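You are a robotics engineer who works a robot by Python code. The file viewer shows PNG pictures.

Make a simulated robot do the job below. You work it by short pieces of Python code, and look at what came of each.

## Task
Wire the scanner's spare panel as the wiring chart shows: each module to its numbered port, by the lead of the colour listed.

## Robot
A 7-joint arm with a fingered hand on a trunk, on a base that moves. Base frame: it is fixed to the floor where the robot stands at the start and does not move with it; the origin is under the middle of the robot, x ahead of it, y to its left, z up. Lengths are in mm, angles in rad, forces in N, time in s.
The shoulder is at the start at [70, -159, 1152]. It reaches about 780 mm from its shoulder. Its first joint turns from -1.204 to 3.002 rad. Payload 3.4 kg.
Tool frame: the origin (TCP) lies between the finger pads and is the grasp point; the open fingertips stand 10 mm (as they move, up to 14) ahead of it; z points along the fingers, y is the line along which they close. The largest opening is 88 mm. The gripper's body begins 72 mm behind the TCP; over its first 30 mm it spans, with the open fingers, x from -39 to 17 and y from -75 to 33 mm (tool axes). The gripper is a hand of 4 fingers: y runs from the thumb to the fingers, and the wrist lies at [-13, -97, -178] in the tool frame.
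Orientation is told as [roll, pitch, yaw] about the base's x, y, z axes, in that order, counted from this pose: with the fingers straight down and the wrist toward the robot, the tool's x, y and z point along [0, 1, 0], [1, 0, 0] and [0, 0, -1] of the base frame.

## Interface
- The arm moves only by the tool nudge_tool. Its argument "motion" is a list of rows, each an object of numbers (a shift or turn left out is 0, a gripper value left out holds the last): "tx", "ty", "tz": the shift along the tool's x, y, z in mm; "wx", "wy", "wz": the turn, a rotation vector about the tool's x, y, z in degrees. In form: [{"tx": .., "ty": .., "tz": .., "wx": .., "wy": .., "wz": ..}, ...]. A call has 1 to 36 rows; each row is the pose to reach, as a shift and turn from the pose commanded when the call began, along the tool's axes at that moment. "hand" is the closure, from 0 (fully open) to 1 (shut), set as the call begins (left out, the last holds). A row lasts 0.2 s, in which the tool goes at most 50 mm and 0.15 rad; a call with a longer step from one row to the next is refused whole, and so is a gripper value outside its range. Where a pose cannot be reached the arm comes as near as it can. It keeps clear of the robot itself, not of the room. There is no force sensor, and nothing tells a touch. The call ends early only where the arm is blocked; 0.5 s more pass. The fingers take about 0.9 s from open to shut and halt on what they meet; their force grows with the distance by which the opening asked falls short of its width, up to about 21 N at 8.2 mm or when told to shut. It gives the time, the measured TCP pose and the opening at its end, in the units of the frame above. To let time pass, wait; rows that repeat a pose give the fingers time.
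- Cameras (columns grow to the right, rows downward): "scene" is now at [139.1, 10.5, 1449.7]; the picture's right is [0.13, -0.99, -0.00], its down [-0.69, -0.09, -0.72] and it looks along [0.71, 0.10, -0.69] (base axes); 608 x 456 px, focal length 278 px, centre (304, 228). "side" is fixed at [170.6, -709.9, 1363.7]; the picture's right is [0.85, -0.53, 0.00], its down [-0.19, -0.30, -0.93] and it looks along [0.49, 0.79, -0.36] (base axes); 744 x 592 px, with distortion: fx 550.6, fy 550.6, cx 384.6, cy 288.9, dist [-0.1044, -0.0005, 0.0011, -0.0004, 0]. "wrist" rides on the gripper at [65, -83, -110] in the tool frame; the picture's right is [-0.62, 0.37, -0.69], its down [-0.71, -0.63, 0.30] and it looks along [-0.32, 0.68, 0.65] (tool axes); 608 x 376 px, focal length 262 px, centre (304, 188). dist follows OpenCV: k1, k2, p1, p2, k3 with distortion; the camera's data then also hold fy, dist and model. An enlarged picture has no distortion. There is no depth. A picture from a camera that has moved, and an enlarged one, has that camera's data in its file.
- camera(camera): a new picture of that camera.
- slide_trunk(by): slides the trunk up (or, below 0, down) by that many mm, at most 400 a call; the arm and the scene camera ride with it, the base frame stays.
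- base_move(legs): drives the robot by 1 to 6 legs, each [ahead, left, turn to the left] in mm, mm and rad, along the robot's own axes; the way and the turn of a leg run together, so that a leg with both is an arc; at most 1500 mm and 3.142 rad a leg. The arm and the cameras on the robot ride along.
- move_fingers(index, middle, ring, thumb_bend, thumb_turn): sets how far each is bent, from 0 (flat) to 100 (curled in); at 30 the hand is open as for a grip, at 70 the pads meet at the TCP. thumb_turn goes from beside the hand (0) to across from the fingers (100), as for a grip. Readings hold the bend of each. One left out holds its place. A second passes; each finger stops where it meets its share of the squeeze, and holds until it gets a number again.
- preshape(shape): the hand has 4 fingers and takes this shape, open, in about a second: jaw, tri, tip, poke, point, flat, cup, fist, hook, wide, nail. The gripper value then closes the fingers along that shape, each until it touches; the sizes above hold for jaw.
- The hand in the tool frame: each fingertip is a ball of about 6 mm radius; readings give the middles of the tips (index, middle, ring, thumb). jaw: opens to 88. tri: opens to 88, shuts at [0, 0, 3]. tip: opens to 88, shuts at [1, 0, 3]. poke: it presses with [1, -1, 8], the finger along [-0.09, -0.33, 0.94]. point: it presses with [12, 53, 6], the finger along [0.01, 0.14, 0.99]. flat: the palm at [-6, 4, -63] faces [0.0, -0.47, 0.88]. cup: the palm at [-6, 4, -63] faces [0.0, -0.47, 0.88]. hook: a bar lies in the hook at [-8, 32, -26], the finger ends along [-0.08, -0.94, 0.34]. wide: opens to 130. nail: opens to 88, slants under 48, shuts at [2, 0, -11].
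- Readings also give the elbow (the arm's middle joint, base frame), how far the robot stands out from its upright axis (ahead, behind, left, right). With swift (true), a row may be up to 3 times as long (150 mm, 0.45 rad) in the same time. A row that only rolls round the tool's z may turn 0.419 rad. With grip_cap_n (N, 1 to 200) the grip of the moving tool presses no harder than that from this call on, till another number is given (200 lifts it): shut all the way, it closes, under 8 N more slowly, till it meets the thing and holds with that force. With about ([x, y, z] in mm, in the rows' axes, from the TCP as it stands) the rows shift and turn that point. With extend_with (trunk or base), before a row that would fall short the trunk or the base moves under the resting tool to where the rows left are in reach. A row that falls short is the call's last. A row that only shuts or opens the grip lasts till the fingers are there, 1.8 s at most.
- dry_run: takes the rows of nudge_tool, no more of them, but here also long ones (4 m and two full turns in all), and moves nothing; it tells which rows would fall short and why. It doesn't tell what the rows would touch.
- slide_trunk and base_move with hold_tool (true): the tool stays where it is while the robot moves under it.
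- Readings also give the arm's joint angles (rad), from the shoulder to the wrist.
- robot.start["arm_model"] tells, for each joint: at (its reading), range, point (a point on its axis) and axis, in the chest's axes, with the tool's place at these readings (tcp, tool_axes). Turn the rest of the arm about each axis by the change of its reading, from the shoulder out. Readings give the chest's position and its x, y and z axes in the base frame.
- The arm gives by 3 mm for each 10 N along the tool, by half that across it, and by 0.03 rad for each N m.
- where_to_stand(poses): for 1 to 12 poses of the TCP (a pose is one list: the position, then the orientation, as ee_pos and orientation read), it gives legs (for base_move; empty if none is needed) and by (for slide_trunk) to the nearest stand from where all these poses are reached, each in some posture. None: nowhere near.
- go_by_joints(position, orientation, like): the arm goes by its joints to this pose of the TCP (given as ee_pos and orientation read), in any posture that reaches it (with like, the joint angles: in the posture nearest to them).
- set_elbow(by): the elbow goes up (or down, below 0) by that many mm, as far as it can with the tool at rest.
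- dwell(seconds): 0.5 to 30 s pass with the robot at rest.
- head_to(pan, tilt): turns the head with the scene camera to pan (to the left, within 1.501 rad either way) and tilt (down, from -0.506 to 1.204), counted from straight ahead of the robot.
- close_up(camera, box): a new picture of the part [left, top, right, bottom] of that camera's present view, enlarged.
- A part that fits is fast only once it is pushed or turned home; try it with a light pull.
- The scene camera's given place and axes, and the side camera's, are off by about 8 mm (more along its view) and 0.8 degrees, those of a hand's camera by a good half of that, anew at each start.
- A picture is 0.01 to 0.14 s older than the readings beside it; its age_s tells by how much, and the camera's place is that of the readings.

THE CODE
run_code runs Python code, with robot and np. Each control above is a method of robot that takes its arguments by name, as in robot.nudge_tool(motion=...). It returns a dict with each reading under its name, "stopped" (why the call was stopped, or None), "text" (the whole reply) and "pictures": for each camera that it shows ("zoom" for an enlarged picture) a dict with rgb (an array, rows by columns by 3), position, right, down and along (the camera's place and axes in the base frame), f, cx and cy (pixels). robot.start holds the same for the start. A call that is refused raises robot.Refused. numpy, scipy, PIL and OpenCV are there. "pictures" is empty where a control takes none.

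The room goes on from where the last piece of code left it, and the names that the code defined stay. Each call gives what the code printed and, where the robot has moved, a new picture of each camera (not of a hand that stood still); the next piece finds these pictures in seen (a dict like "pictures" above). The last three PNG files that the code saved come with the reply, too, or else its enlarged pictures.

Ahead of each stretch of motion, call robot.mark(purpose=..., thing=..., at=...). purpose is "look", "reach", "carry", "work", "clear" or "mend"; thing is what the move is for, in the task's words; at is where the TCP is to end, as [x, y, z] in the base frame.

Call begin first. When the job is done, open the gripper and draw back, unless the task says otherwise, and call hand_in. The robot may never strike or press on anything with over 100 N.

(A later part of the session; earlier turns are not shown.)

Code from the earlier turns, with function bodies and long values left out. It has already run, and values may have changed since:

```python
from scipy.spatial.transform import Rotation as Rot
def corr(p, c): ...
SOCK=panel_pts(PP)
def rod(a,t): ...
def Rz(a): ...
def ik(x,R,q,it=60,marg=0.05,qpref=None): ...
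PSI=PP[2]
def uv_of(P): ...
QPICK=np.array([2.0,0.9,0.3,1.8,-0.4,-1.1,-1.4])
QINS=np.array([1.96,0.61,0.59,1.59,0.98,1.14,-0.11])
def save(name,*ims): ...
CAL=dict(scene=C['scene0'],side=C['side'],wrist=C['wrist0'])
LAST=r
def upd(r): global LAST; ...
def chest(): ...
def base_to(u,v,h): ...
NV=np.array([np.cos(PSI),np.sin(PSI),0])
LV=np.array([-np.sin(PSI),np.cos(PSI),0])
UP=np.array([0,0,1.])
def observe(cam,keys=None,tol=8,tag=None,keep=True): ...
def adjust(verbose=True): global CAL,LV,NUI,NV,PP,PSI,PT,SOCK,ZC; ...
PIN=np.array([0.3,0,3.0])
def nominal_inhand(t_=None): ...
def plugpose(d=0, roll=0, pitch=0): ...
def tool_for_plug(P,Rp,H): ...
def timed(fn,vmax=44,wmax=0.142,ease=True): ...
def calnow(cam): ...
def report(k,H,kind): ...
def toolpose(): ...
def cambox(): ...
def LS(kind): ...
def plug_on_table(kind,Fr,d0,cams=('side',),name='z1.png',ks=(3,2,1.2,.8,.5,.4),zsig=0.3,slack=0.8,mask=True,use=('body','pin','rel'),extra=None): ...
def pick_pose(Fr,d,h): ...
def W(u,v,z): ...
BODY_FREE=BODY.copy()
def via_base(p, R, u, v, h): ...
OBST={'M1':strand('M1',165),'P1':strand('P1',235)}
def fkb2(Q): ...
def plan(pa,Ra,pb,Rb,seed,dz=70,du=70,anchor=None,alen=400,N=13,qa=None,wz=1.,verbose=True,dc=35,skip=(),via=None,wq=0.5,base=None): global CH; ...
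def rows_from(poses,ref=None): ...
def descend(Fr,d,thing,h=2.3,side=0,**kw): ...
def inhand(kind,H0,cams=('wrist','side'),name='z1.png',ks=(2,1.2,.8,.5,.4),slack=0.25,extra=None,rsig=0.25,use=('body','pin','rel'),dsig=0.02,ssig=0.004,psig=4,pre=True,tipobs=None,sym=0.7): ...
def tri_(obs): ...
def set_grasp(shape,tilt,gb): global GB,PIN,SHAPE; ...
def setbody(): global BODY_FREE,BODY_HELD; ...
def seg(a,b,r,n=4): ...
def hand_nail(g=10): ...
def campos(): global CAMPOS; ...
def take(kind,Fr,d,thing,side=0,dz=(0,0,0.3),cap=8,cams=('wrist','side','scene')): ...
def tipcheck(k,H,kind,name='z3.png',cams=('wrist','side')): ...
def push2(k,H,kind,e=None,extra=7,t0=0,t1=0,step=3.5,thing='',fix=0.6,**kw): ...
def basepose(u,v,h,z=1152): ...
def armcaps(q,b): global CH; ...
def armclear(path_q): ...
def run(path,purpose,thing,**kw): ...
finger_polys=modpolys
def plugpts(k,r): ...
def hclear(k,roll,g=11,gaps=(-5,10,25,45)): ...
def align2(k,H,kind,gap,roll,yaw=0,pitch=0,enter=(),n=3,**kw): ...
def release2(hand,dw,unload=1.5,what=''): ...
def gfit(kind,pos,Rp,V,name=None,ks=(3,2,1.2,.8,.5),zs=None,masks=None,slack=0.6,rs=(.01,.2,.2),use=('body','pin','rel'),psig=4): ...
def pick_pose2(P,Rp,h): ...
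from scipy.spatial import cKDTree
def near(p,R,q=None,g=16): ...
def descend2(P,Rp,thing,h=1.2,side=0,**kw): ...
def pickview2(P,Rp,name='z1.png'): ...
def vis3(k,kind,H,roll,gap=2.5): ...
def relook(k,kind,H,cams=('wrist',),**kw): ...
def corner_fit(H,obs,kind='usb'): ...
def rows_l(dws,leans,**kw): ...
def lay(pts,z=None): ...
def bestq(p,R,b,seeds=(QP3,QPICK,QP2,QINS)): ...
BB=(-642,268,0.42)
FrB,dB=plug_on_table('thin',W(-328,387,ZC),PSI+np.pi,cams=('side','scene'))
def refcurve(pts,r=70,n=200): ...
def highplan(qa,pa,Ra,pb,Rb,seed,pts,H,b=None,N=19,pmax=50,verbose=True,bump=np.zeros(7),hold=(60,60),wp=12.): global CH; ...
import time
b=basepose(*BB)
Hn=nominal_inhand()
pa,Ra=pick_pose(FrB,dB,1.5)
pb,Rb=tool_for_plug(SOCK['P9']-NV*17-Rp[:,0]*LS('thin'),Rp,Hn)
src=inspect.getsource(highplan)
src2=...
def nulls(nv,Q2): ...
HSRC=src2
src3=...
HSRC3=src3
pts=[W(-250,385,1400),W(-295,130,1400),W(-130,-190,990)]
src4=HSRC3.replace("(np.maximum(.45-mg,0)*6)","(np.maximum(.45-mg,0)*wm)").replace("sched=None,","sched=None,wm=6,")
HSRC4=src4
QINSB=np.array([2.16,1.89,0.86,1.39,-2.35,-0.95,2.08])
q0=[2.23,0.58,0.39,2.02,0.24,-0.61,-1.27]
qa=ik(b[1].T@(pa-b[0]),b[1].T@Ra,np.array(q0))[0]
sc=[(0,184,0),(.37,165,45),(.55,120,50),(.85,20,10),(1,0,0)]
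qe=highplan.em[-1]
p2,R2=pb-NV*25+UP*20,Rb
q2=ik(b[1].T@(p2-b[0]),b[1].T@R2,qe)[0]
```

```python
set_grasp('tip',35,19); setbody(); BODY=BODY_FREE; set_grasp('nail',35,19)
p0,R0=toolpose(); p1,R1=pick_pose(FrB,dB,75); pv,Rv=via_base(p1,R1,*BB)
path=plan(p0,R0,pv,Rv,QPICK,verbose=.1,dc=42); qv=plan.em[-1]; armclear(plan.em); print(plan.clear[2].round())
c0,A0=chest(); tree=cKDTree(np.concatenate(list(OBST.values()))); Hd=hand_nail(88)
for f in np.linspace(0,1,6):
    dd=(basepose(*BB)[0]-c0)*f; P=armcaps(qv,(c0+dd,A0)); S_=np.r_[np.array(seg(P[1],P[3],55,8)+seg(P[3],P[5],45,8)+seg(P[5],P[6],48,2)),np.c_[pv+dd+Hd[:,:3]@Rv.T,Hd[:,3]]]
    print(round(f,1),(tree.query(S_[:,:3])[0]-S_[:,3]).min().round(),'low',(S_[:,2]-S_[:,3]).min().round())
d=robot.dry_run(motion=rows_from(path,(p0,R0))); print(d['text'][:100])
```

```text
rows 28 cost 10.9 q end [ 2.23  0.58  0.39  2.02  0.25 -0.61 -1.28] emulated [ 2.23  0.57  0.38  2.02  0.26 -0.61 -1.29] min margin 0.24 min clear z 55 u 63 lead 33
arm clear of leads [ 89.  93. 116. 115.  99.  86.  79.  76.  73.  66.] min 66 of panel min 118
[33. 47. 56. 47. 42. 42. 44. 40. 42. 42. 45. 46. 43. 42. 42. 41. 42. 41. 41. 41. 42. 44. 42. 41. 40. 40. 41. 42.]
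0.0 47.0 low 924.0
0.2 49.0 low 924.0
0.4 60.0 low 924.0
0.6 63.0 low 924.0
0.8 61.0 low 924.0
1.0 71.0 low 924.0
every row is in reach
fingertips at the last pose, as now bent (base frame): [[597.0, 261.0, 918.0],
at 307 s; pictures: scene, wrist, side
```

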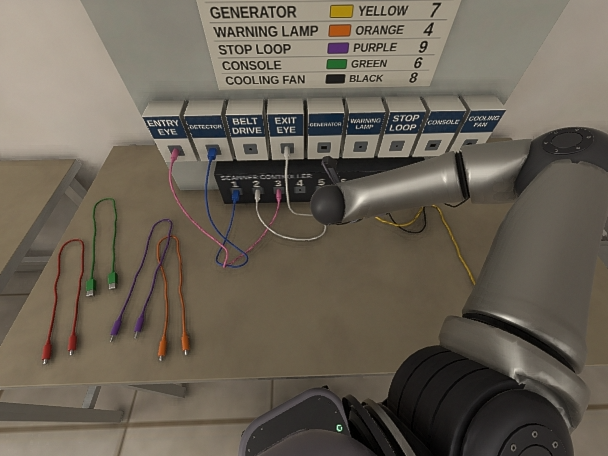

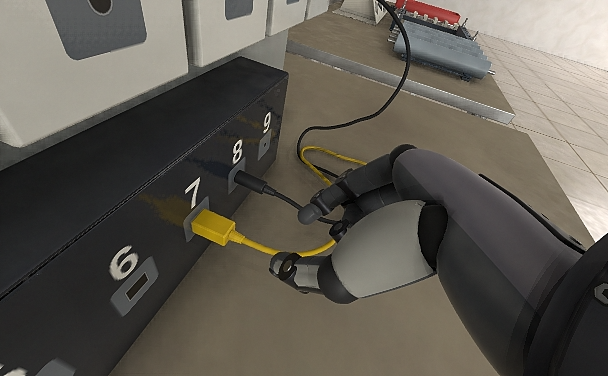

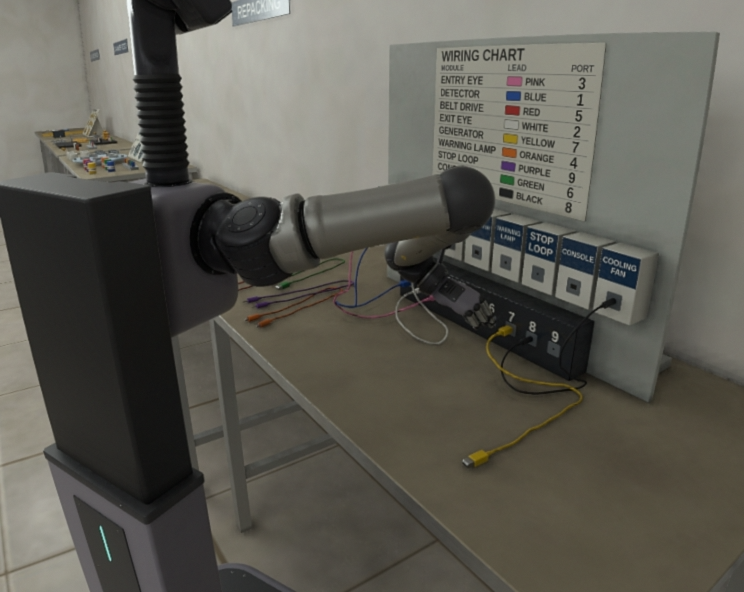

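```python
run(path,'reach','purple lead plug')
robot.mark(purpose='reach',thing='purple lead plug',at=p1.tolist())
upd(robot.preshape(shape='nail')); set_grasp('nail',35,19); setbody(); HAND=hand_nail(16)
base_to(*BB)
p,R=toolpose(); print(uv_of(p+R@PIN),(p+R@PIN)[2])
```

```text
t 313.5 pos [599.9, 242.0, 921.1] ori [0.614, -0.002, 1.647] gap 24.4 q [2.224, 0.569, 0.386, 2.014, 0.264, -0.614, -1.293] elbow [665.1, -33.4, 1278.3] chest [282.1, 105.0, 1153.4] tips [-0.2, 18.8, 3.4] [0.2, -18.4, 2.9]  ["joints allow a turn about the tool's z of: [1.222, -2.793]"]
   err [0.28 0.44 0.53] [0.1  0.19 0.15]
base [-640.658  267.249] 0.4187310614458767 [249.6, 324.4, 0.483] [464.0, 241.0, 264.0, 375.0]
t 316.4 pos [569.1, 460.3, 921.6] ori [0.614, -0.002, 1.647] gap 87.6 q [2.224, 0.571, 0.386, 2.014, 0.264, -0.614, -1.293] elbow [634.2, 188.3, 1279.7] chest [252.1, 324.3, 1154.9] tips [0.0, 49.1, 1.9] [0.1, -50.7, 0.7]  
[-311.086  384.119] 930.8894375501518
at 316 s; pictures: scene, wrist, side
```

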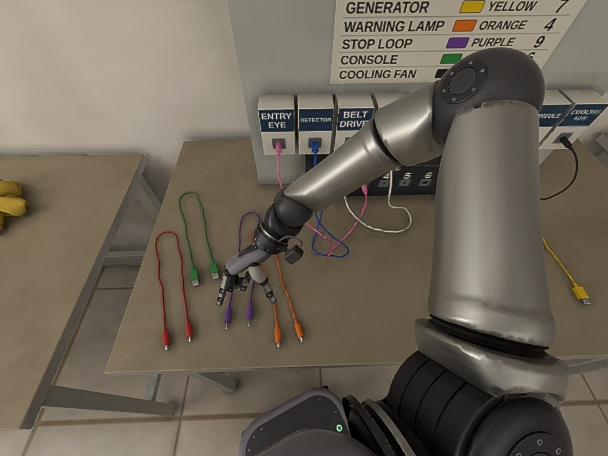

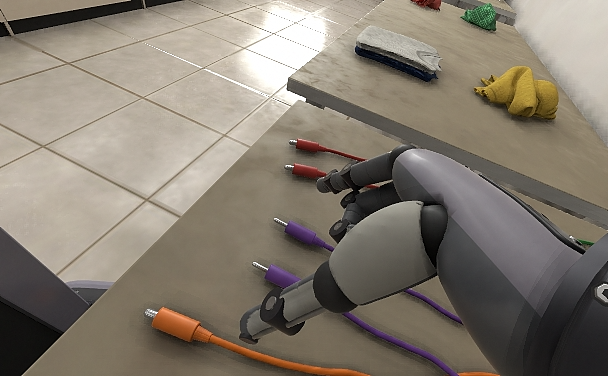

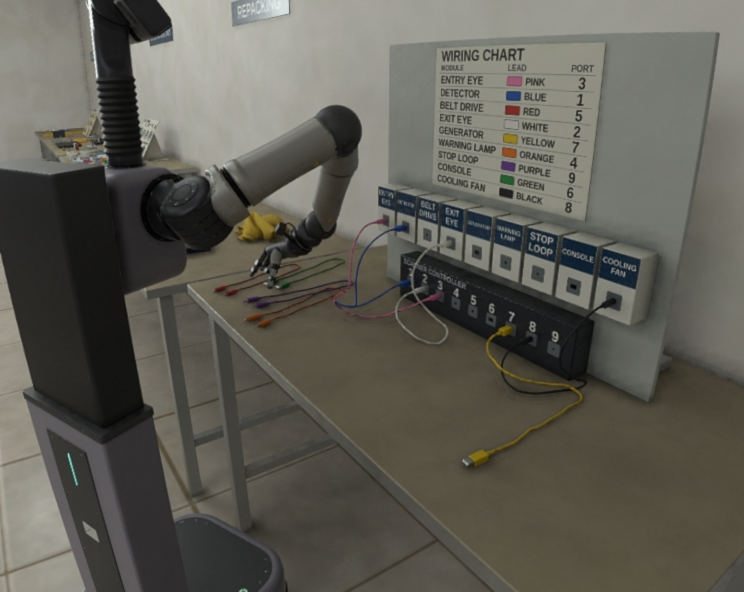

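```python
observe('scene'); adjust(False); campos()
Fr,d=plug_on_table('thin',FrB,dB,cams=('wrist','side','scene'),extra=lambda v:list(finger_polys(v,FrB)))
```

```text
scene316.4 saw ['P4', 'P5', 'P6']
plug [555.1 461.9 855.4] uv [-330.  386.] deg 184.1 scale -0.001 slack [-0.57  0.28 -0.55  0.66] sd [0.06 0.12 0.27 0.  ] rms 0.66 271
at 316 s; pictures: z1.png
```

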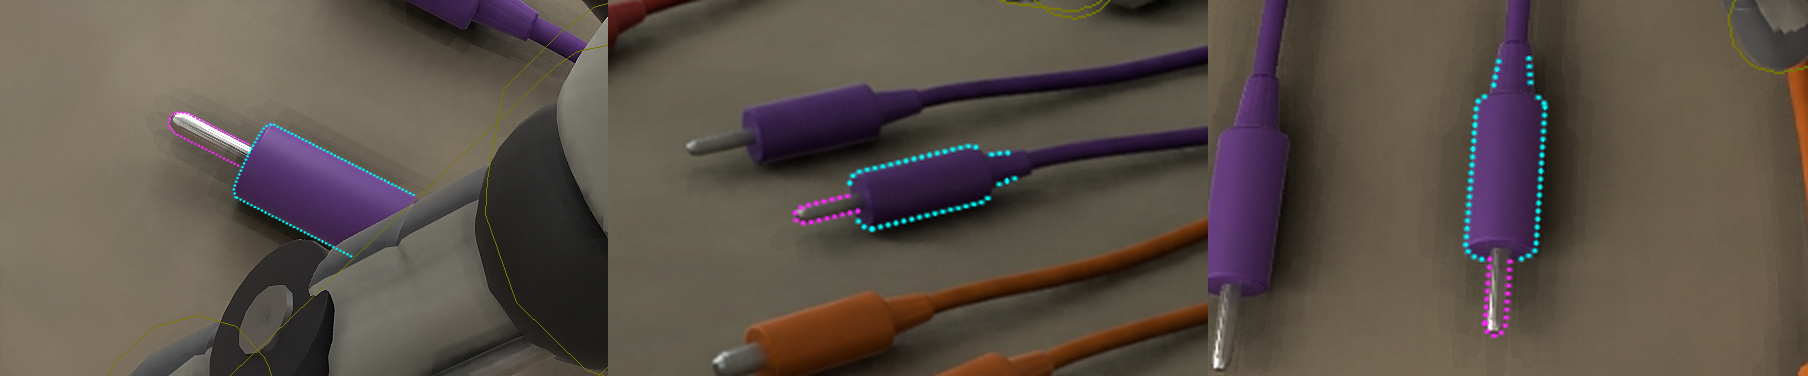

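```python
descend(Fr,d,'purple lead plug',h=1.5,hand=0.81)
m=pickview2(Fr,Rz(d)); print(m)
```

```text
t 318.3 pos [571.2, 463.2, 845.9] ori [0.614, -0.004, 1.647] gap 16.8 q [1.95, 0.567, 0.454, 1.888, 0.243, -0.541, -1.407] elbow [659.9, 200.8, 1220.1] chest [252.1, 323.8, 1154.9] tips [3.0, 11.3, -12.4] [2.0, -14.0, -11.8]  ["joints allow a turn about the tool's z of: [1.222, -2.618]"]
   err [ 2.05  0.28 -1.02] [0.22 0.2  0.22]
   cam err [-0.57  0.41 -0.32]
index,thumb in plug [-18.  -11.6   3.1] [-18.5  13.7   1.9]
[-18.263   1.044   2.513]
at 319 s; pictures: scene, wrist, side, z1.png
```

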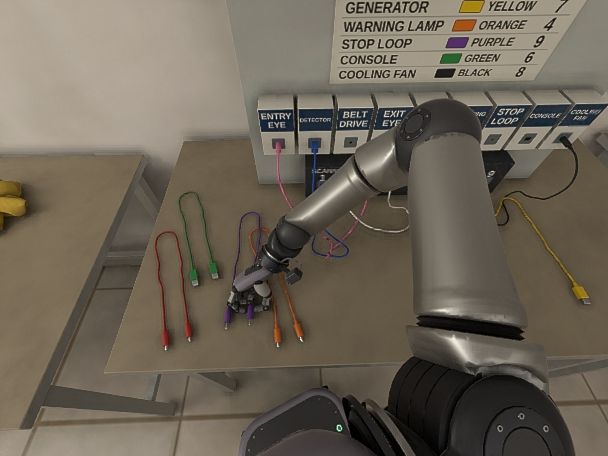

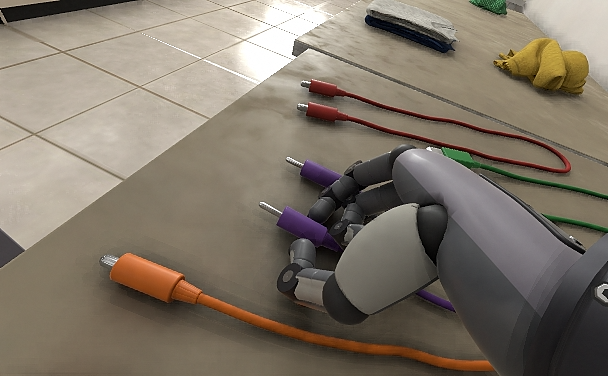

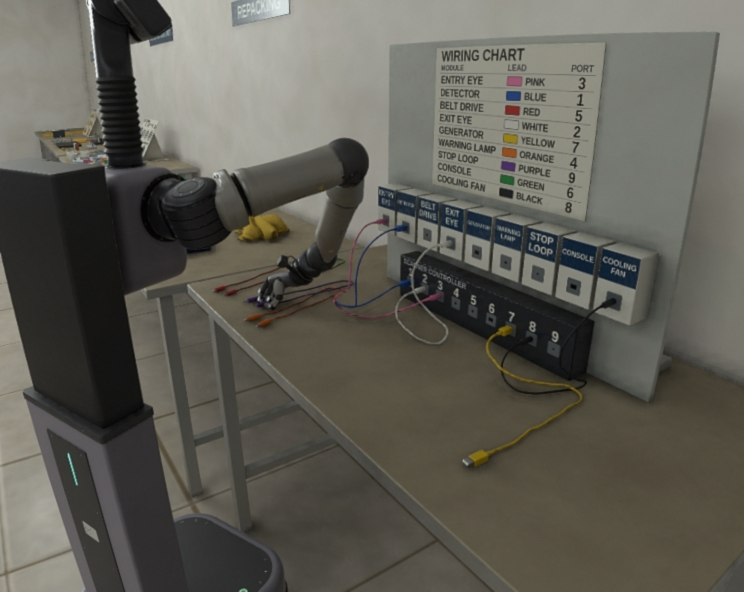

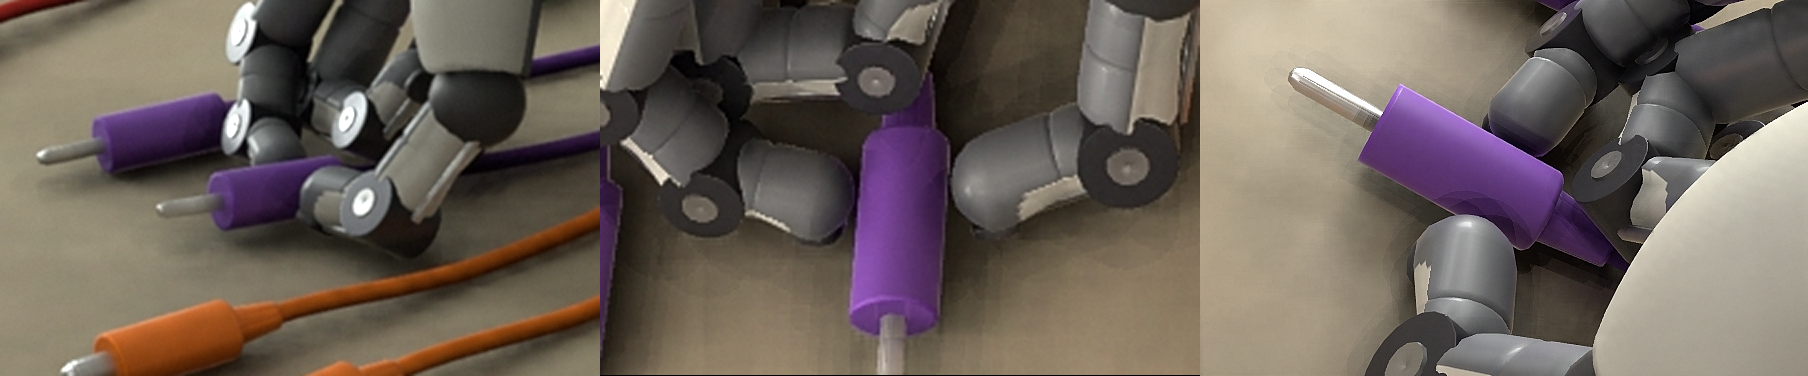

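```python
H=take('thin',Fr,d,'purple lead plug',side=0,dz=(-0.3,-0.3,0),cap=8)
```

```text
t 319.9 pos [570.9, 463.2, 845.8] ori [0.614, -0.002, 1.649] gap 7.1 q [1.95, 0.567, 0.454, 1.888, 0.243, -0.541, -1.407] elbow [659.9, 200.8, 1220.1] chest [252.1, 323.9, 1154.9] tips [3.0, 7.2, -10.1] [2.6, -12.9, -10.5]  ["joints allow a turn about the tool's z of: [1.222, -2.618]"]
   err [ 2.52 -0.01 -0.79] [-0.22  0.05  0.11]
inhand [17.56 -3.64 -1.37] roll,pitch,yaw [ 0.2 -5.1  3.4] index,thumb in plug [-17.6  -9.8   0.4] [-16.9  10.3   0.4] slack [ 0.11 -0.15 -0.11 -0.06] sd [0.1  0.14 0.19] [0.5 0.2 0.1] rms 0.63 239 dims [26.03  5.92 13.81  1.69]
at 320 s; pictures: scene, wrist, side, z3.png
```

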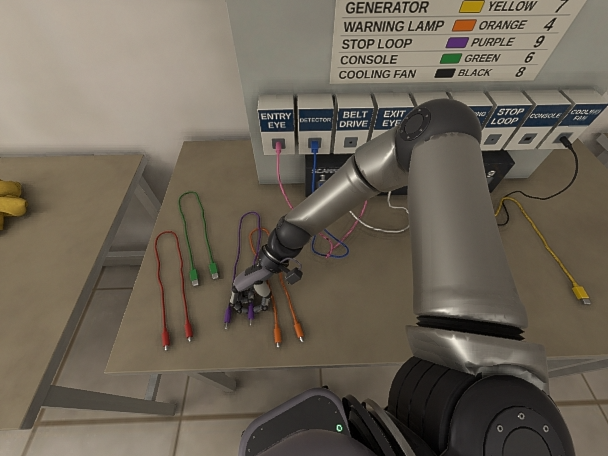

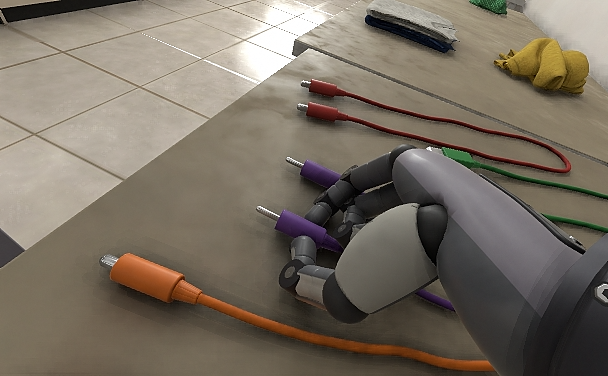

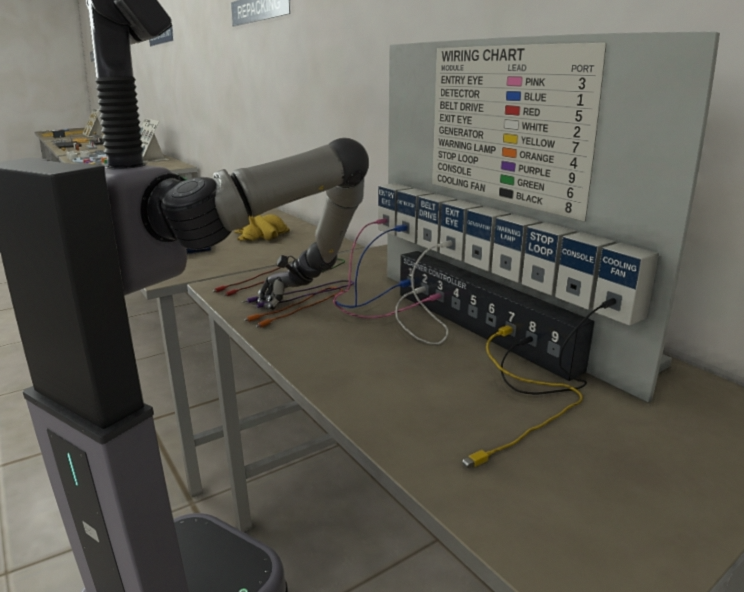

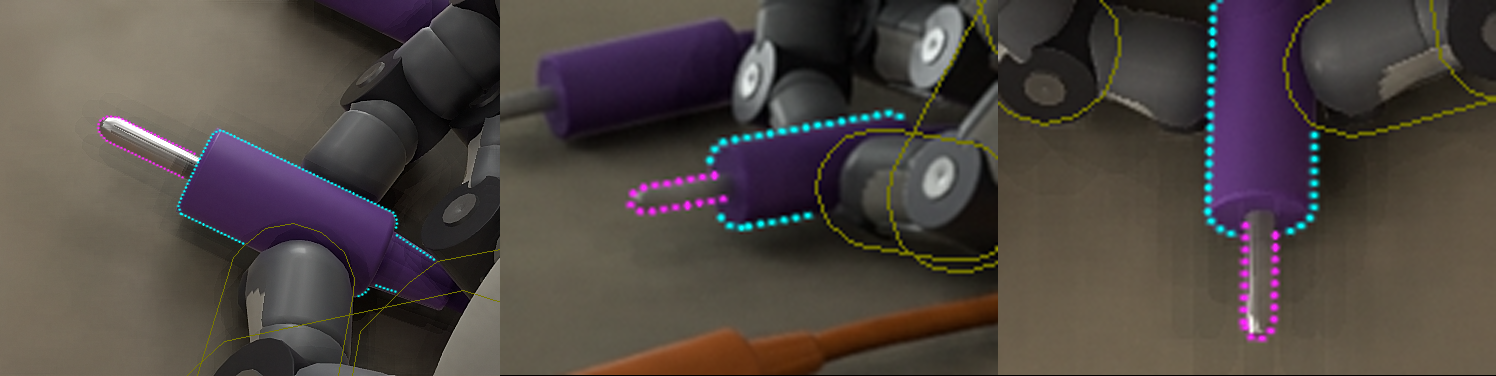

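```python
for r_ in (0,10,20,30): print(r_,hclear('P9',r_),vis3('P9','thin',H,r_))
pa,Ra=toolpose(); qa=np.array(LAST['joint angles'])
Rp=plugpose(0,np.radians(15)); pb,Rb=tool_for_plug(SOCK['P9']-NV*20-Rp[:,0]*LS('thin'),Rp,H)
sc=[(0,184,0),(.37,175,45),(.55,140,55),(.85,20,10),(1,0,0)]
path=highplan(qa,pa,Ra,pb,Rb,QINSB,[W(-255,385,1430),W(-300,150,1430),W(-140,-180,1000)],H,sched=sc,wr=8,pmax=55,rmax=.55,wm=16,wn=35)
```

```text
0 {'black': (14, 45, (1, -30, -17)), 'plugs': (12, -5, (1, -30, -17))} ([-5.0, -42.6], 0.53)
10 {'black': (15, 45, (-22, 0, -32)), 'plugs': (16, -5, (1, -30, -17))} ([-6.1, -37.1], 0.46)
20 {'black': (15, 45, (-22, 0, -32)), 'plugs': (20, -5, (1, -30, -17))} ([-6.6, -51.8], 0.35)
30 {'black': (13, 45, (-23, 22, -30)), 'plugs': (25, -5, (1, -30, -17)), 'yellow': (26, 45, (0, 25, -14))} ([-10.3, -37.1], 0.43)
rows 42 cost 35.8 len 1495 q end [ 1.49  1.74  1.3   1.3  -2.02 -0.89  2.09] em [ 1.7   1.76  1.15  1.3  -2.06 -0.92  2.07] margin 0.27 sv 0.28 cable 106 head 161 panel 17 lead 21
   0 [-311.  386.] 864.0 d -176 pitch 5 roll -2 [ 1.95  0.61  0.46  1.91  0.25 -0.55 -1.42] cab 126 head 161 lead 26
   4 [-300.  389.] 995.0 d -179 pitch 18 roll -26 [ 2.03  0.98  0.6   2.01  0.41 -0.78 -1.47] cab 126 head 176 lead 33
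   8 [-280.  395.] 1163.0 d -173 pitch 37 roll -37 [ 2.13  1.13  0.78  2.08  0.74 -0.91 -1.27] cab 125 head 199 lead 86
   12 [-266.  388.] 1333.0 d -162 pitch 49 roll -36 [ 2.35  1.15  0.97  2.05  1.04 -0.81 -0.96] cab 116 head 210 lead 189
   16 [-277.  266.] 1423.0 d -150 pitch 53 roll -35 [ 2.65  1.48  0.98  2.06  0.82 -0.77 -0.37] cab 106 head 187 lead 255
   20 [-277.  110.] 1374.0 d 179 pitch 58 roll -25 [ 2.6   1.94  1.33  1.9  -0.04 -1.13  0.53] cab 122 head 224 lead 280
   24 [-241.   31.] 1275.0 d 116 pitch 58 roll 0 [ 2.39  2.09  1.58  1.73 -0.49 -1.48  0.79] cab 126 head 225 lead 268
   28 [-200.  -38.] 1185.0 d 72 pitch 41 roll 22 [ 2.17  2.12  1.69  1.6  -0.88 -1.62  0.89] cab 124 head 224 lead 213
   32 [-163. -110.] 1093.0 d 46 pitch 18 roll 35 [ 1.97  2.12  1.67  1.54 -1.27 -1.53  1.03] cab 126 head 225 lead 165
   36 [-130. -180.] 994.0 d 21 pitch 1 roll 31 [ 1.81  2.08  1.5   1.52 -1.66 -1.27  1.39] cab 126 head 229 lead 77
   40 [ -57. -216.] 904.0 d 1 pitch 0 roll 16 [ 1.71  1.78  1.17  1.32 -2.03 -0.94  2.02] cab 126 head 246 lead 21
   41 [ -53. -219.] 899.0 d 0 pitch 0 roll 14 [ 1.7   1.76  1.15  1.3  -2.06 -0.92  2.07] cab 126 head 247 lead 21
at 320 s; pictures: none, as the robot has not moved
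```

```python
FN=highplan.fn
def s_at(fn,cond):
    for s in np.linspace(0,1,401):
        p,R=fn(s); P=p+R@PIN
        if cond(*uv_of(P),P[2]): return s
def sub(fn,s0,s1,**kw): return timed(lambda t:fn(s0+(s1-s0)*t),**kw)
s1=s_at(FN,lambda u,v,z:v<345); part=sub(FN,0,s1,vmax=42); print(s1,len(part),part[-1][0])
part=[(pa+UP*4,Ra)]+part
d_=robot.dry_run(motion=rows_from(part,(pa,Ra))); print(d_['text'][:60])
if 'every row' in d_['text']: run(part,'carry','purple lead',grip_cap_n=200)
```

```text
0.39 18 [ 609.85   431.431 1412.992]
every row is in reach
fingertips at the last pose, as now be
t 324.4 pos [609.4, 434.2, 1412.8] ori [1.906, -0.563, 0.807] gap 4.9 q [2.496, 1.222, 1.031, 2.025, 1.072, -0.738, -0.71] elbow [577.3, 31.4, 1238.3] chest [251.1, 321.9, 1153.6] tips [4.0, 7.2, -11.3] [1.3, -11.0, -11.9]  ["joints allow a turn about the tool's z of: [2.443, -2.793]"]
   err [-0.45  2.77 -0.19] [-0.12 -0.08 -0.17]
at 324 s; pictures: scene, wrist, side
```

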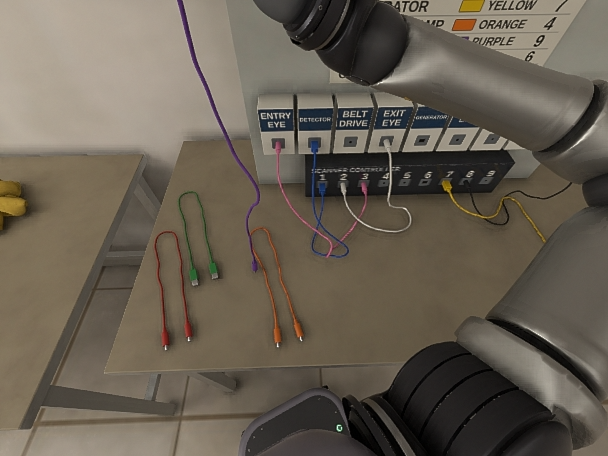

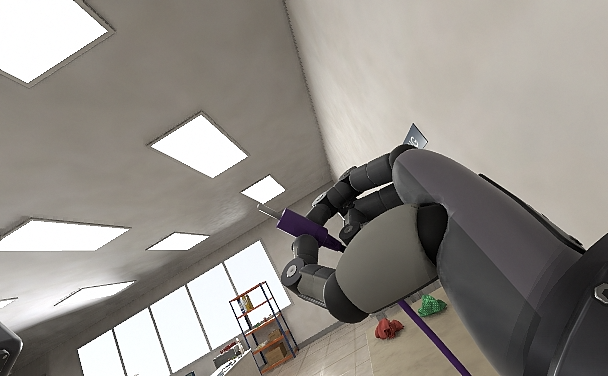

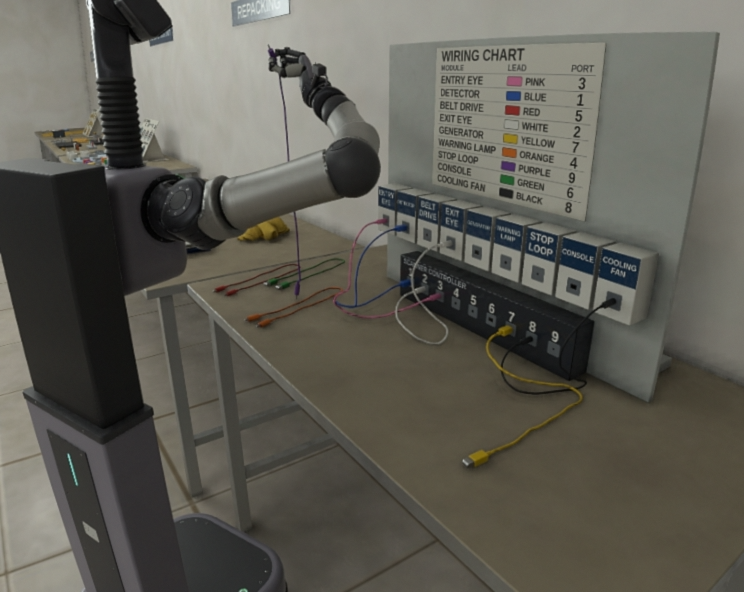

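```python
s=corr(robot.close_up(camera='side',box=[235,235,375,346])['pictures']['zoom'],CAL['side'])
c=corr(robot.close_up(camera='scene',box=[200,190,360,310])['pictures']['zoom'],calnow('scene'))
save('z1.png',np.clip(s['rgb']*1.5,0,255).astype(np.uint8)); save('z2.png',np.clip(c['rgb']*1.4,0,255).astype(np.uint8))
H=inhand('thin',H,cams=('wrist',),name='z3.png')
```

```text
inhand [17.16 -2.09 -1.48] roll,pitch,yaw [ 0.4 -4.7  1.3] index,thumb in plug [-16.5  -8.9   1.9] [-18.8   9.3   0.9] slack [] sd [0.24 0.37 0.48] [0.6 0.8 0.6] rms 0.51 98 dims [26.02  5.88 13.81  1.71]
at 325 s; pictures: z1.png, z2.png, z3.png
```

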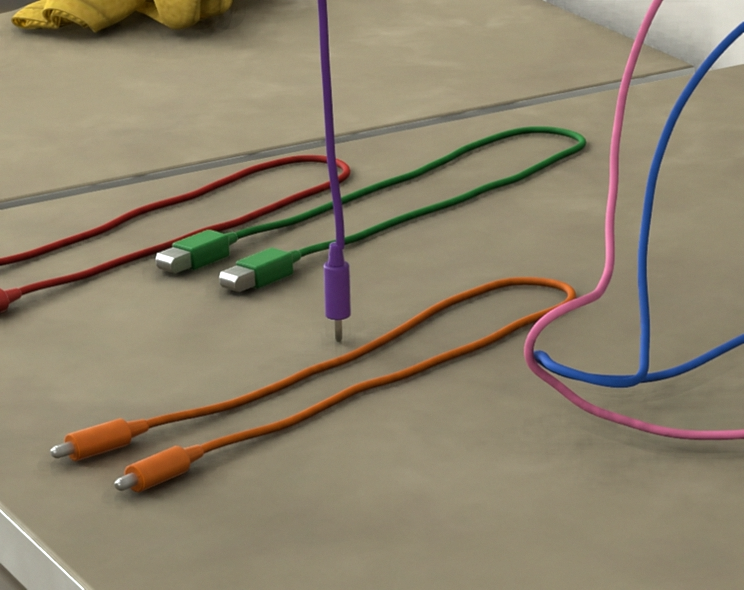

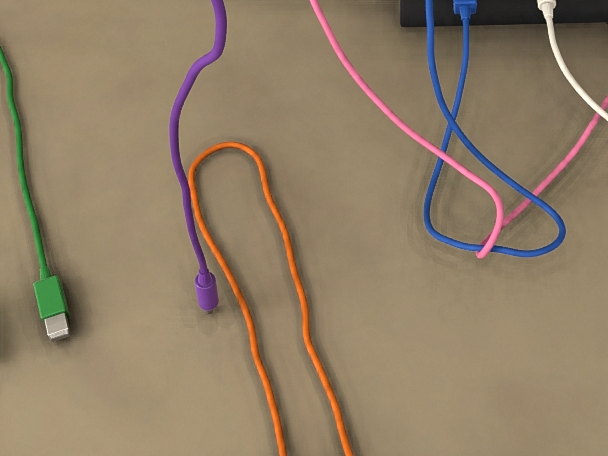

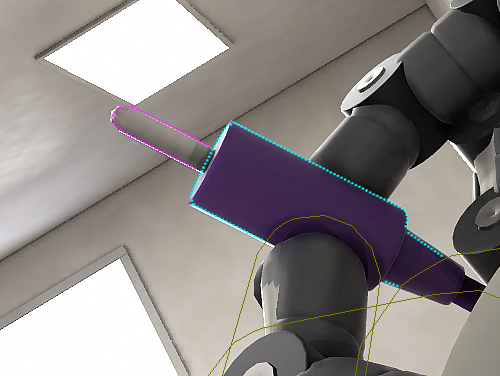

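```python
X,e=tri_([(s,(339,341)),(c,(209,313))]); print(uv_of(X),X[2],e)
p,R=toolpose(); P=p+R@PIN; print('pinch',uv_of(P),P[2],'dir',plugpose().T@R@H[1][:,0])
for n in ('pink','blue'): print(n,min(uv_of(x)[0] for x in OBST[n]))
Xl,e=tri_([(s,(528,350)),(c,(481,256))]); print('pink apex',uv_of(Xl),Xl[2],e)
```

```text
[-221.67   382.536] 849.2753297019689 [np.float64(0.4), np.float64(0.4)]
pinch [-270.848  345.41 ] 1413.260196644415 dir [-0.53  -0.222  0.818]
pink -212.40444837053116
blue -217.69849594122155
pink apex [-213.785  221.252] 897.0807990765204 [np.float64(1.2), np.float64(1.2)]
at 325 s; pictures: none, as the robot has not moved
```

```python
pa,Ra=toolpose(); qa=np.array(LAST['joint angles'])
Rp=plugpose(0,np.radians(10)); pb,Rb=tool_for_plug(SOCK['P9']-NV*20-Rp[:,0]*LS('thin'),Rp,H)
src5=HSRC4.replace("hold=(60,60)","hold=(60,60),rr=70").replace("[pb+Rb@PIN])","[pb+Rb@PIN],rr)"); exec(src5,globals()); HSRC5=src5
sc=[(0,200,55),(.3,170,55),(.55,90,45),(.85,20,10),(1,0,0)]
path=highplan(qa,pa,Ra,pb,Rb,QINSB,[W(-312,290,1446),W(-325,70,1440),W(-235,-40,1290),W(-140,-185,1000)],H,sched=sc,wr=8,pmax=58,rmax=.6,wm=16,wn=35,rr=45,wp=6,hold=(10,60))
print([(*uv_of(p_+R_@PIN).round(),(p_+R_@PIN)[2].round()) for p_,R_ in path[:14]])
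d_=robot.dry_run(motion=rows_from(path[:36],(pa,Ra))); print(d_['text'][:200])
```

```text
rows 31 cost 21.0 len 971 q end [ 1.39  1.75  1.37  1.36 -2.15 -0.87  2.18] em [ 1.53  1.76  1.26  1.36 -2.17 -0.9   2.16] margin 0.32 sv 0.29 cable 95 head 152 panel 17 lead 18
   0 [-277.  338.] 1418.0 d -154 pitch 54 roll -34 [ 2.5   1.25  1.04  2.04  1.08 -0.76 -0.7 ] cab 108 head 191 lead 258
   4 [-315.  197.] 1442.0 d -135 pitch 47 roll -42 [ 2.62  1.6   1.09  2.07  0.85 -0.95 -0.29] cab 95 head 162 lead 262
   8 [-306.   45.] 1409.0 d -169 pitch 57 roll -29 [ 2.54  1.97  1.51  1.81  0.1  -1.18  0.57] cab 113 head 234 lead 280
   12 [-251.  -21.] 1317.0 d 126 pitch 62 roll -7 [ 2.33  2.06  1.71  1.57 -0.37 -1.49  0.73] cab 124 head 228 lead 291
   16 [-207.  -78.] 1216.0 d 74 pitch 47 roll 15 [ 2.11  2.11  1.78  1.46 -0.77 -1.61  0.77] cab 124 head 225 lead 256
   20 [-175. -129.] 1114.0 d 49 pitch 22 roll 33 [ 1.88  2.11  1.76  1.42 -1.12 -1.56  0.86] cab 126 head 226 lead 165
   24 [-143. -179.] 1012.0 d 26 pitch 1 roll 31 [ 1.7   2.11  1.6   1.51 -1.51 -1.26  1.23] cab 126 head 227 lead 88
   28 [ -67. -212.] 916.0 d 3 pitch -1 roll 13 [ 1.56  1.84  1.32  1.42 -2.06 -0.94  1.99] cab 126 head 244 lead 26
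   30 [ -52. -218.] 899.0 d 0 pitch 0 roll 9 [ 1.53  1.76  1.26  1.36 -2.17 -0.9   2.16] cab 126 head 248 lead 18
[(np.float64(-277.0), np.float64(338.0), np.float64(1418.0)), (np.float64(-291.0), np.float64(318.0), np.float64(1429.0)), (np.float64(-309.0), np.float64(282.0), np.float64(1443.0)), (np.float64(-316.0), np.float64(240.0), np.float64(1446.0)), (np.float64(-315.0), np.float64(197.0), np.float64(1442.0)), (np.float64(-319.0), np.float64(153.0), np.float64(1440.0)), (np.float64(-322.0), np.float64(109.0), np.float64(1441.0)), (np.float64(-318.0), np.float64(69.0), np.float64(1430.0)), (np.float64(-306.0), np.float64(45.0), np.float64(1409.0)), (np.float64(-292.0), np.float64(28.0), np.float64(1386.0)), (np.float64(-278.0), np.float64(12.0), np.float64(1362.0)), (np.float64(-265.0), np.float64(-5.0), np.float64(1340.0)), (np.float64(-251.0), np.float64(-21.0), np.float64(1317.0)), (np.float64(-239.0), np.float64(-37.0), np.float64(1293.0))]
every row is in reach
fingertips at the last pose, as now bent (base frame): [[877.0, -128.0, 900.0], [848.0, -126.0, 929.0], [833.0, -125.0, 928.0], [874.0, -110.0, 903.0]]
at 325 s; pictures: scene, wrist, side
```

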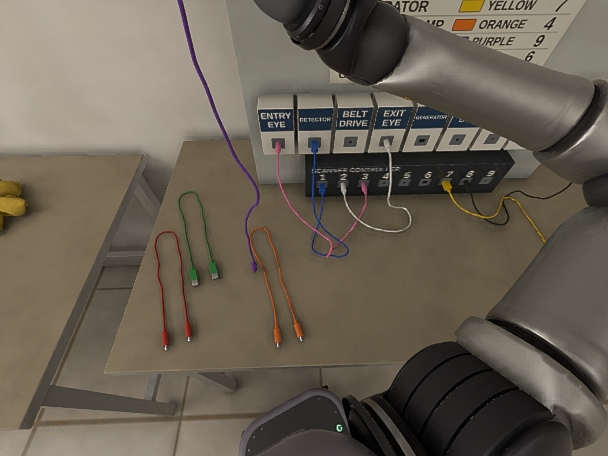

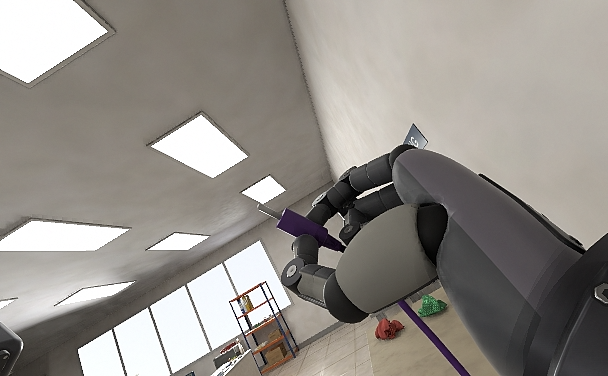

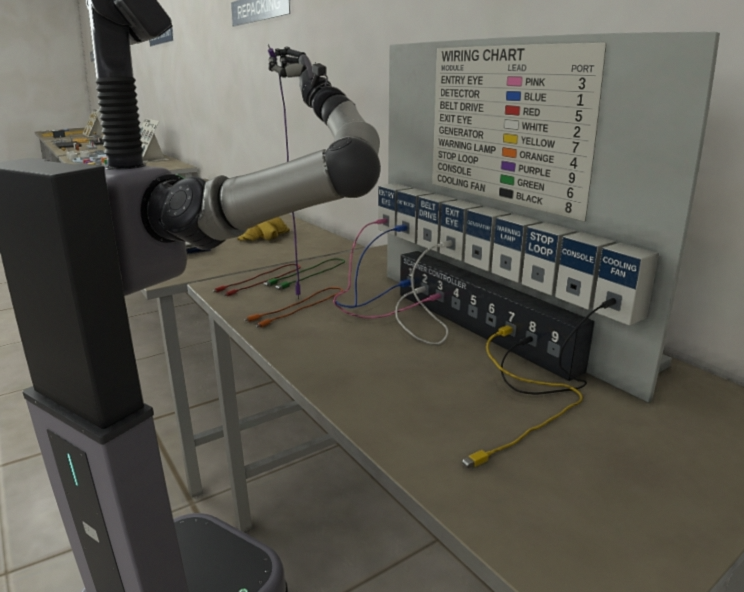

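```python
run(path,'carry','purple lead plug to port 9')
g=observe('wrist',tol=6); adjust(False)
H=inhand('thin',H,cams=('wrist',)); e=report('P9',H,'thin'); tipcheck('P9',H,'thin'); print('camera u',max(uv_of(x)[0] for x in cambox()).round(1))
```

```text
t 331.9 pos [879.8, -119.4, 890.3] ori [0.529, 0.163, -1.523] gap 4.0 q [1.463, 1.745, 1.325, 1.356, -2.161, -0.892, 2.164] elbow [494.5, -46.4, 1144.6] chest [251.1, 323.4, 1151.3] tips [2.1, 5.8, -10.9] [2.3, -10.7, -12.0]  ["joints allow a turn about the tool's z of: [1.047, -1.92]"]
   err [5.92 1.54 1.29] [-0.18 -0.22  0.36]
wrist331.9 saw ['P9']
inhand [16.51 -0.96 -1.83] roll,pitch,yaw [ 0.6  0.6 -3.3] index,thumb in plug [-16.6  -7.7  -0.9] [-18.    8.7  -0.1] slack [] sd [0.37 0.54 0.67] [0.6 1.5 1.2] rms 0.72 97 dims [26.02  5.89 13.81  1.71]
tip from socket (in,left,up) [-16.1   -2.35  -1.34] face [-29.86  -1.57   0.03] yaw left -3.3 pitch up -5.7 roll 9.6
camera u -21.8
at 332 s; pictures: scene, wrist, side, z1.png, z3.png
```

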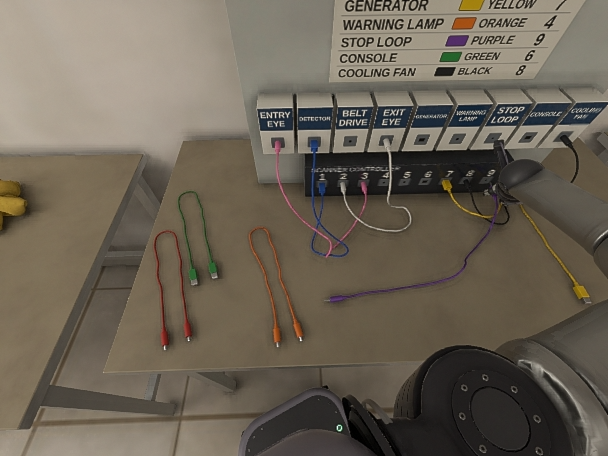

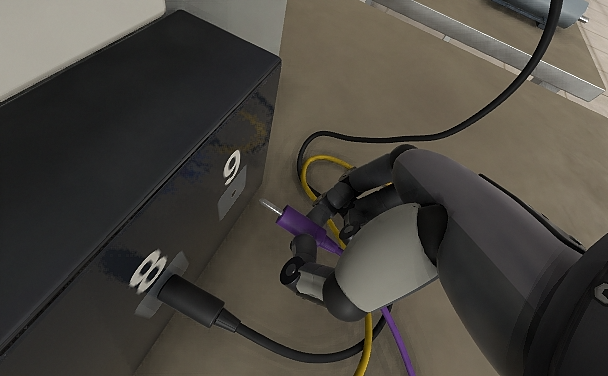

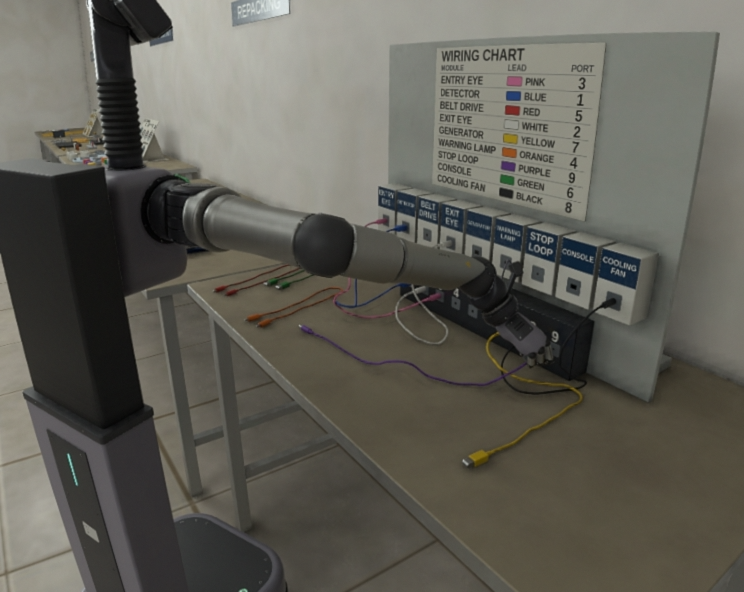

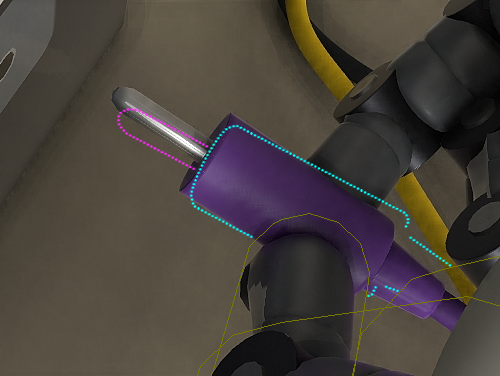

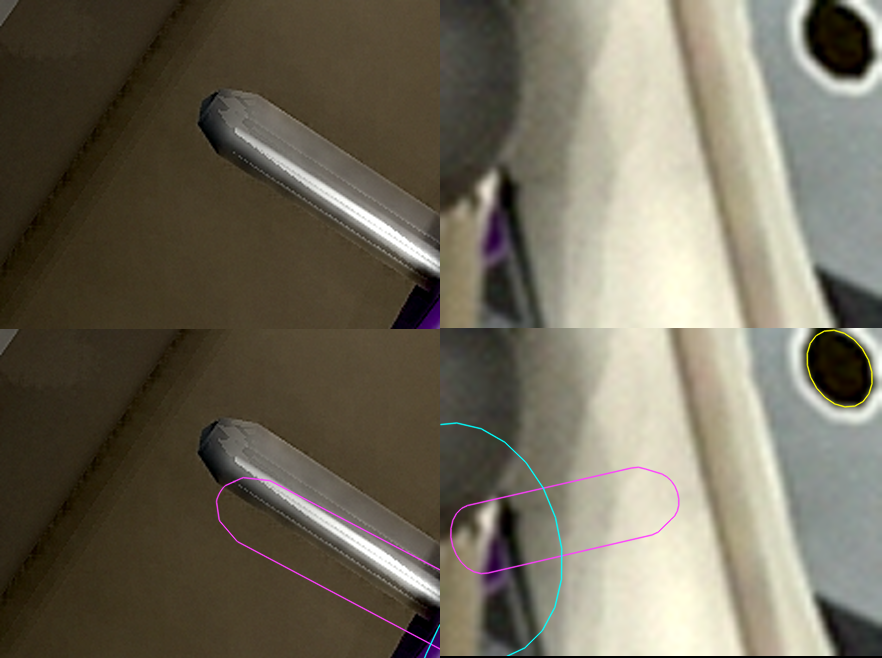

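```python
def refit(kind,H,cams=('wrist',),starts=((0,0),(8,0),(15,0),(8,-6),(15,-6),(22,0)),**kw):
    import io,contextlib
    best=None; tips=np.array(LAST['fingertips']); mid=(tips[0]+tips[3])/2; Rn=nominal_inhand()[1]; gb=(H[0]-mid)@H[1][:,0]
    for pit,yw in starts:
        Rr=Rn@Rot.from_euler('yz',[-pit,yw],degrees=True).as_matrix(); H0=(mid+Rr[:,0]*gb,Rr); f_=io.StringIO()
        try:
            with contextlib.redirect_stdout(f_): H1=inhand(kind,H0,cams=cams,**kw)
        except Exception as ex: print(ex); continue
        t_=f_.getvalue(); rms,m=t_.split('rms ')[1].split()[:2]; print((pit,yw),t_.split(' slack')[0],rms,m); sc_=float(rms)/np.sqrt(float(m))
        if best is None or sc_<best[0]: best=(sc_,H1)
    return inhand(kind,best[1],cams=cams,pre=False,**kw)
H=refit('thin',H); e=report('P9',H,'thin'); tipcheck('P9',H,'thin',cams=('wrist','scene'))
```

```text
(0, 0) inhand [16.89 -1.97 -3.05] roll,pitch,yaw [ 0.   1.8 -2.4] index,thumb in plug [-16.2  -8.4  -2.6] [-17.4   8.   -1.6] 0.76 99
(8, 0) inhand [19.11 -1.51 -3.18] roll,pitch,yaw [ 0.2 -9.6 -3. ] index,thumb in plug [-18.3  -8.3  -0.3] [-19.4   8.2   0.8] 0.53 100
(15, 0) inhand [19.09 -1.48 -3.16] roll,pitch,yaw [ 0.4 -9.4 -3.2] index,thumb in plug [-18.2  -8.3  -0.3] [-19.4   8.2   0.7] 0.53 100
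(8, -6) inhand [19.07 -1.44 -3.1 ] roll,pitch,yaw [-0.7 -9.6 -3.1] index,thumb in plug [-18.3  -8.2  -0.4] [-19.4   8.2   1. ] 0.57 98
(15, -6) inhand [19.08 -1.47 -3.15] roll,pitch,yaw [-0.8 -9.6 -3.1] index,thumb in plug [-18.3  -8.2  -0.4] [-19.4   8.2   1. ] 0.55 98
(22, 0) inhand [19.2  -1.63 -3.33] roll,pitch,yaw [ 0.5 -9.9 -2.8] index,thumb in plug [-18.3  -8.3  -0.3] [-19.4   8.1   0.7] 0.58 100
inhand [19.37 -2.05 -3.89] roll,pitch,yaw [ -0.2 -14.    0.1] index,thumb in plug [-18.7  -7.8   0.3] [-18.8   8.7   1.5] slack [] sd [0.23 0.43 0.56] [0.6 1.4 1. ] rms 0.60 96 dims [26.01  5.9  13.79  1.7 ]
tip from socket (in,left,up) [-14.78  -1.55   5.64] face [-28.43  -1.03   3.39] yaw left -2.2 pitch up 9.3 roll 9.0
at 332 s; pictures: z1.png, z3.png
```

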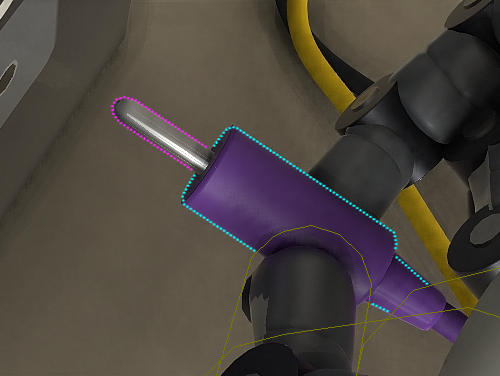

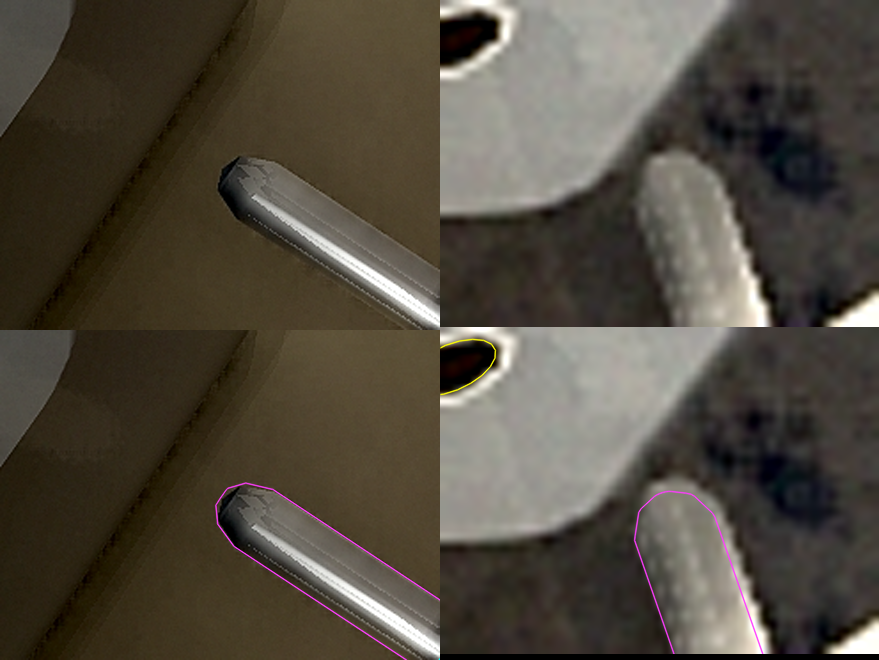

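```python
g=observe('scene',tol=5); adjust(False); campos()
H=inhand('thin',H,cams=('wrist','scene'),pre=False,slack=0.15); e=report('P9',H,'thin'); tipcheck('P9',H,'thin',cams=('wrist','scene'))
def cam_u(k,kind,H,roll,pitch,depth,lean=0):
    p0,R0=toolpose(); cb=(cambox()-p0)@R0; Rp=plugpose(0,np.radians(roll),-np.radians(pitch)); p1,R1=tool_for_plug(SOCK[k]+NV*depth-Rp[:,0]*LS(kind),Rp,H)
    pin=p1+R1@PIN; R1=rod(LV,-np.radians(lean))@R1; X=pin+(cb-PIN)@R1.T; uu=(X-SOCK[k])@NV; return uu.max().round(1),X[uu.argmax(),2].round()
for pitch,depth,lean in ((0,-2.4,0),(5,-2.4,0),(7,-2.4,0),(7,4,0),(0,4,8),(0,9.5,10),(0,13.85,10),(0,13.85,13)): print(pitch,depth,lean,cam_u('P9','thin',H,10,pitch,depth,lean))
import dis; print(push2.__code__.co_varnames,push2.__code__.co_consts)
```

```text
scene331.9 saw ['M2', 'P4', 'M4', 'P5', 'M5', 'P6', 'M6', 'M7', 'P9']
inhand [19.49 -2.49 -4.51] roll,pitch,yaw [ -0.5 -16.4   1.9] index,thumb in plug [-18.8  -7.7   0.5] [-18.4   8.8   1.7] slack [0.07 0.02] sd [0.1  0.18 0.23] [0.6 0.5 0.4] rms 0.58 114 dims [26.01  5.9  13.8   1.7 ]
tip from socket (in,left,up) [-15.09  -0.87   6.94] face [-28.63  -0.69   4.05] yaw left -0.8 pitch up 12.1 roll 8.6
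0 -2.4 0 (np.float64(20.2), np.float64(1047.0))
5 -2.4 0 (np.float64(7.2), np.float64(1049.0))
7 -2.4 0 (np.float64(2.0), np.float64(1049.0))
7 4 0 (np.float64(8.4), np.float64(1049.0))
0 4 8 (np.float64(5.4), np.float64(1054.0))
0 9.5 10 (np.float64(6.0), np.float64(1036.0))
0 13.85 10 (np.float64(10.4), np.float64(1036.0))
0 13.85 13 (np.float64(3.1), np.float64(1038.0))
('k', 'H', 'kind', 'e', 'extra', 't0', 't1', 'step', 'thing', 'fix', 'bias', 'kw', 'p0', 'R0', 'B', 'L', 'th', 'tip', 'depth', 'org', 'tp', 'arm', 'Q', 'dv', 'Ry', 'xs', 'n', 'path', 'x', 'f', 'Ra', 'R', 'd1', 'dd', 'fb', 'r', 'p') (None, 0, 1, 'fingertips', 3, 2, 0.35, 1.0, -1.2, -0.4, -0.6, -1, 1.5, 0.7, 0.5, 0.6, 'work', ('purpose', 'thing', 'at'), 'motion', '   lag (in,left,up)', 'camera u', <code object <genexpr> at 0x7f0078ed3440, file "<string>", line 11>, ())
at 332 s; pictures: z1.png, z3.png
```

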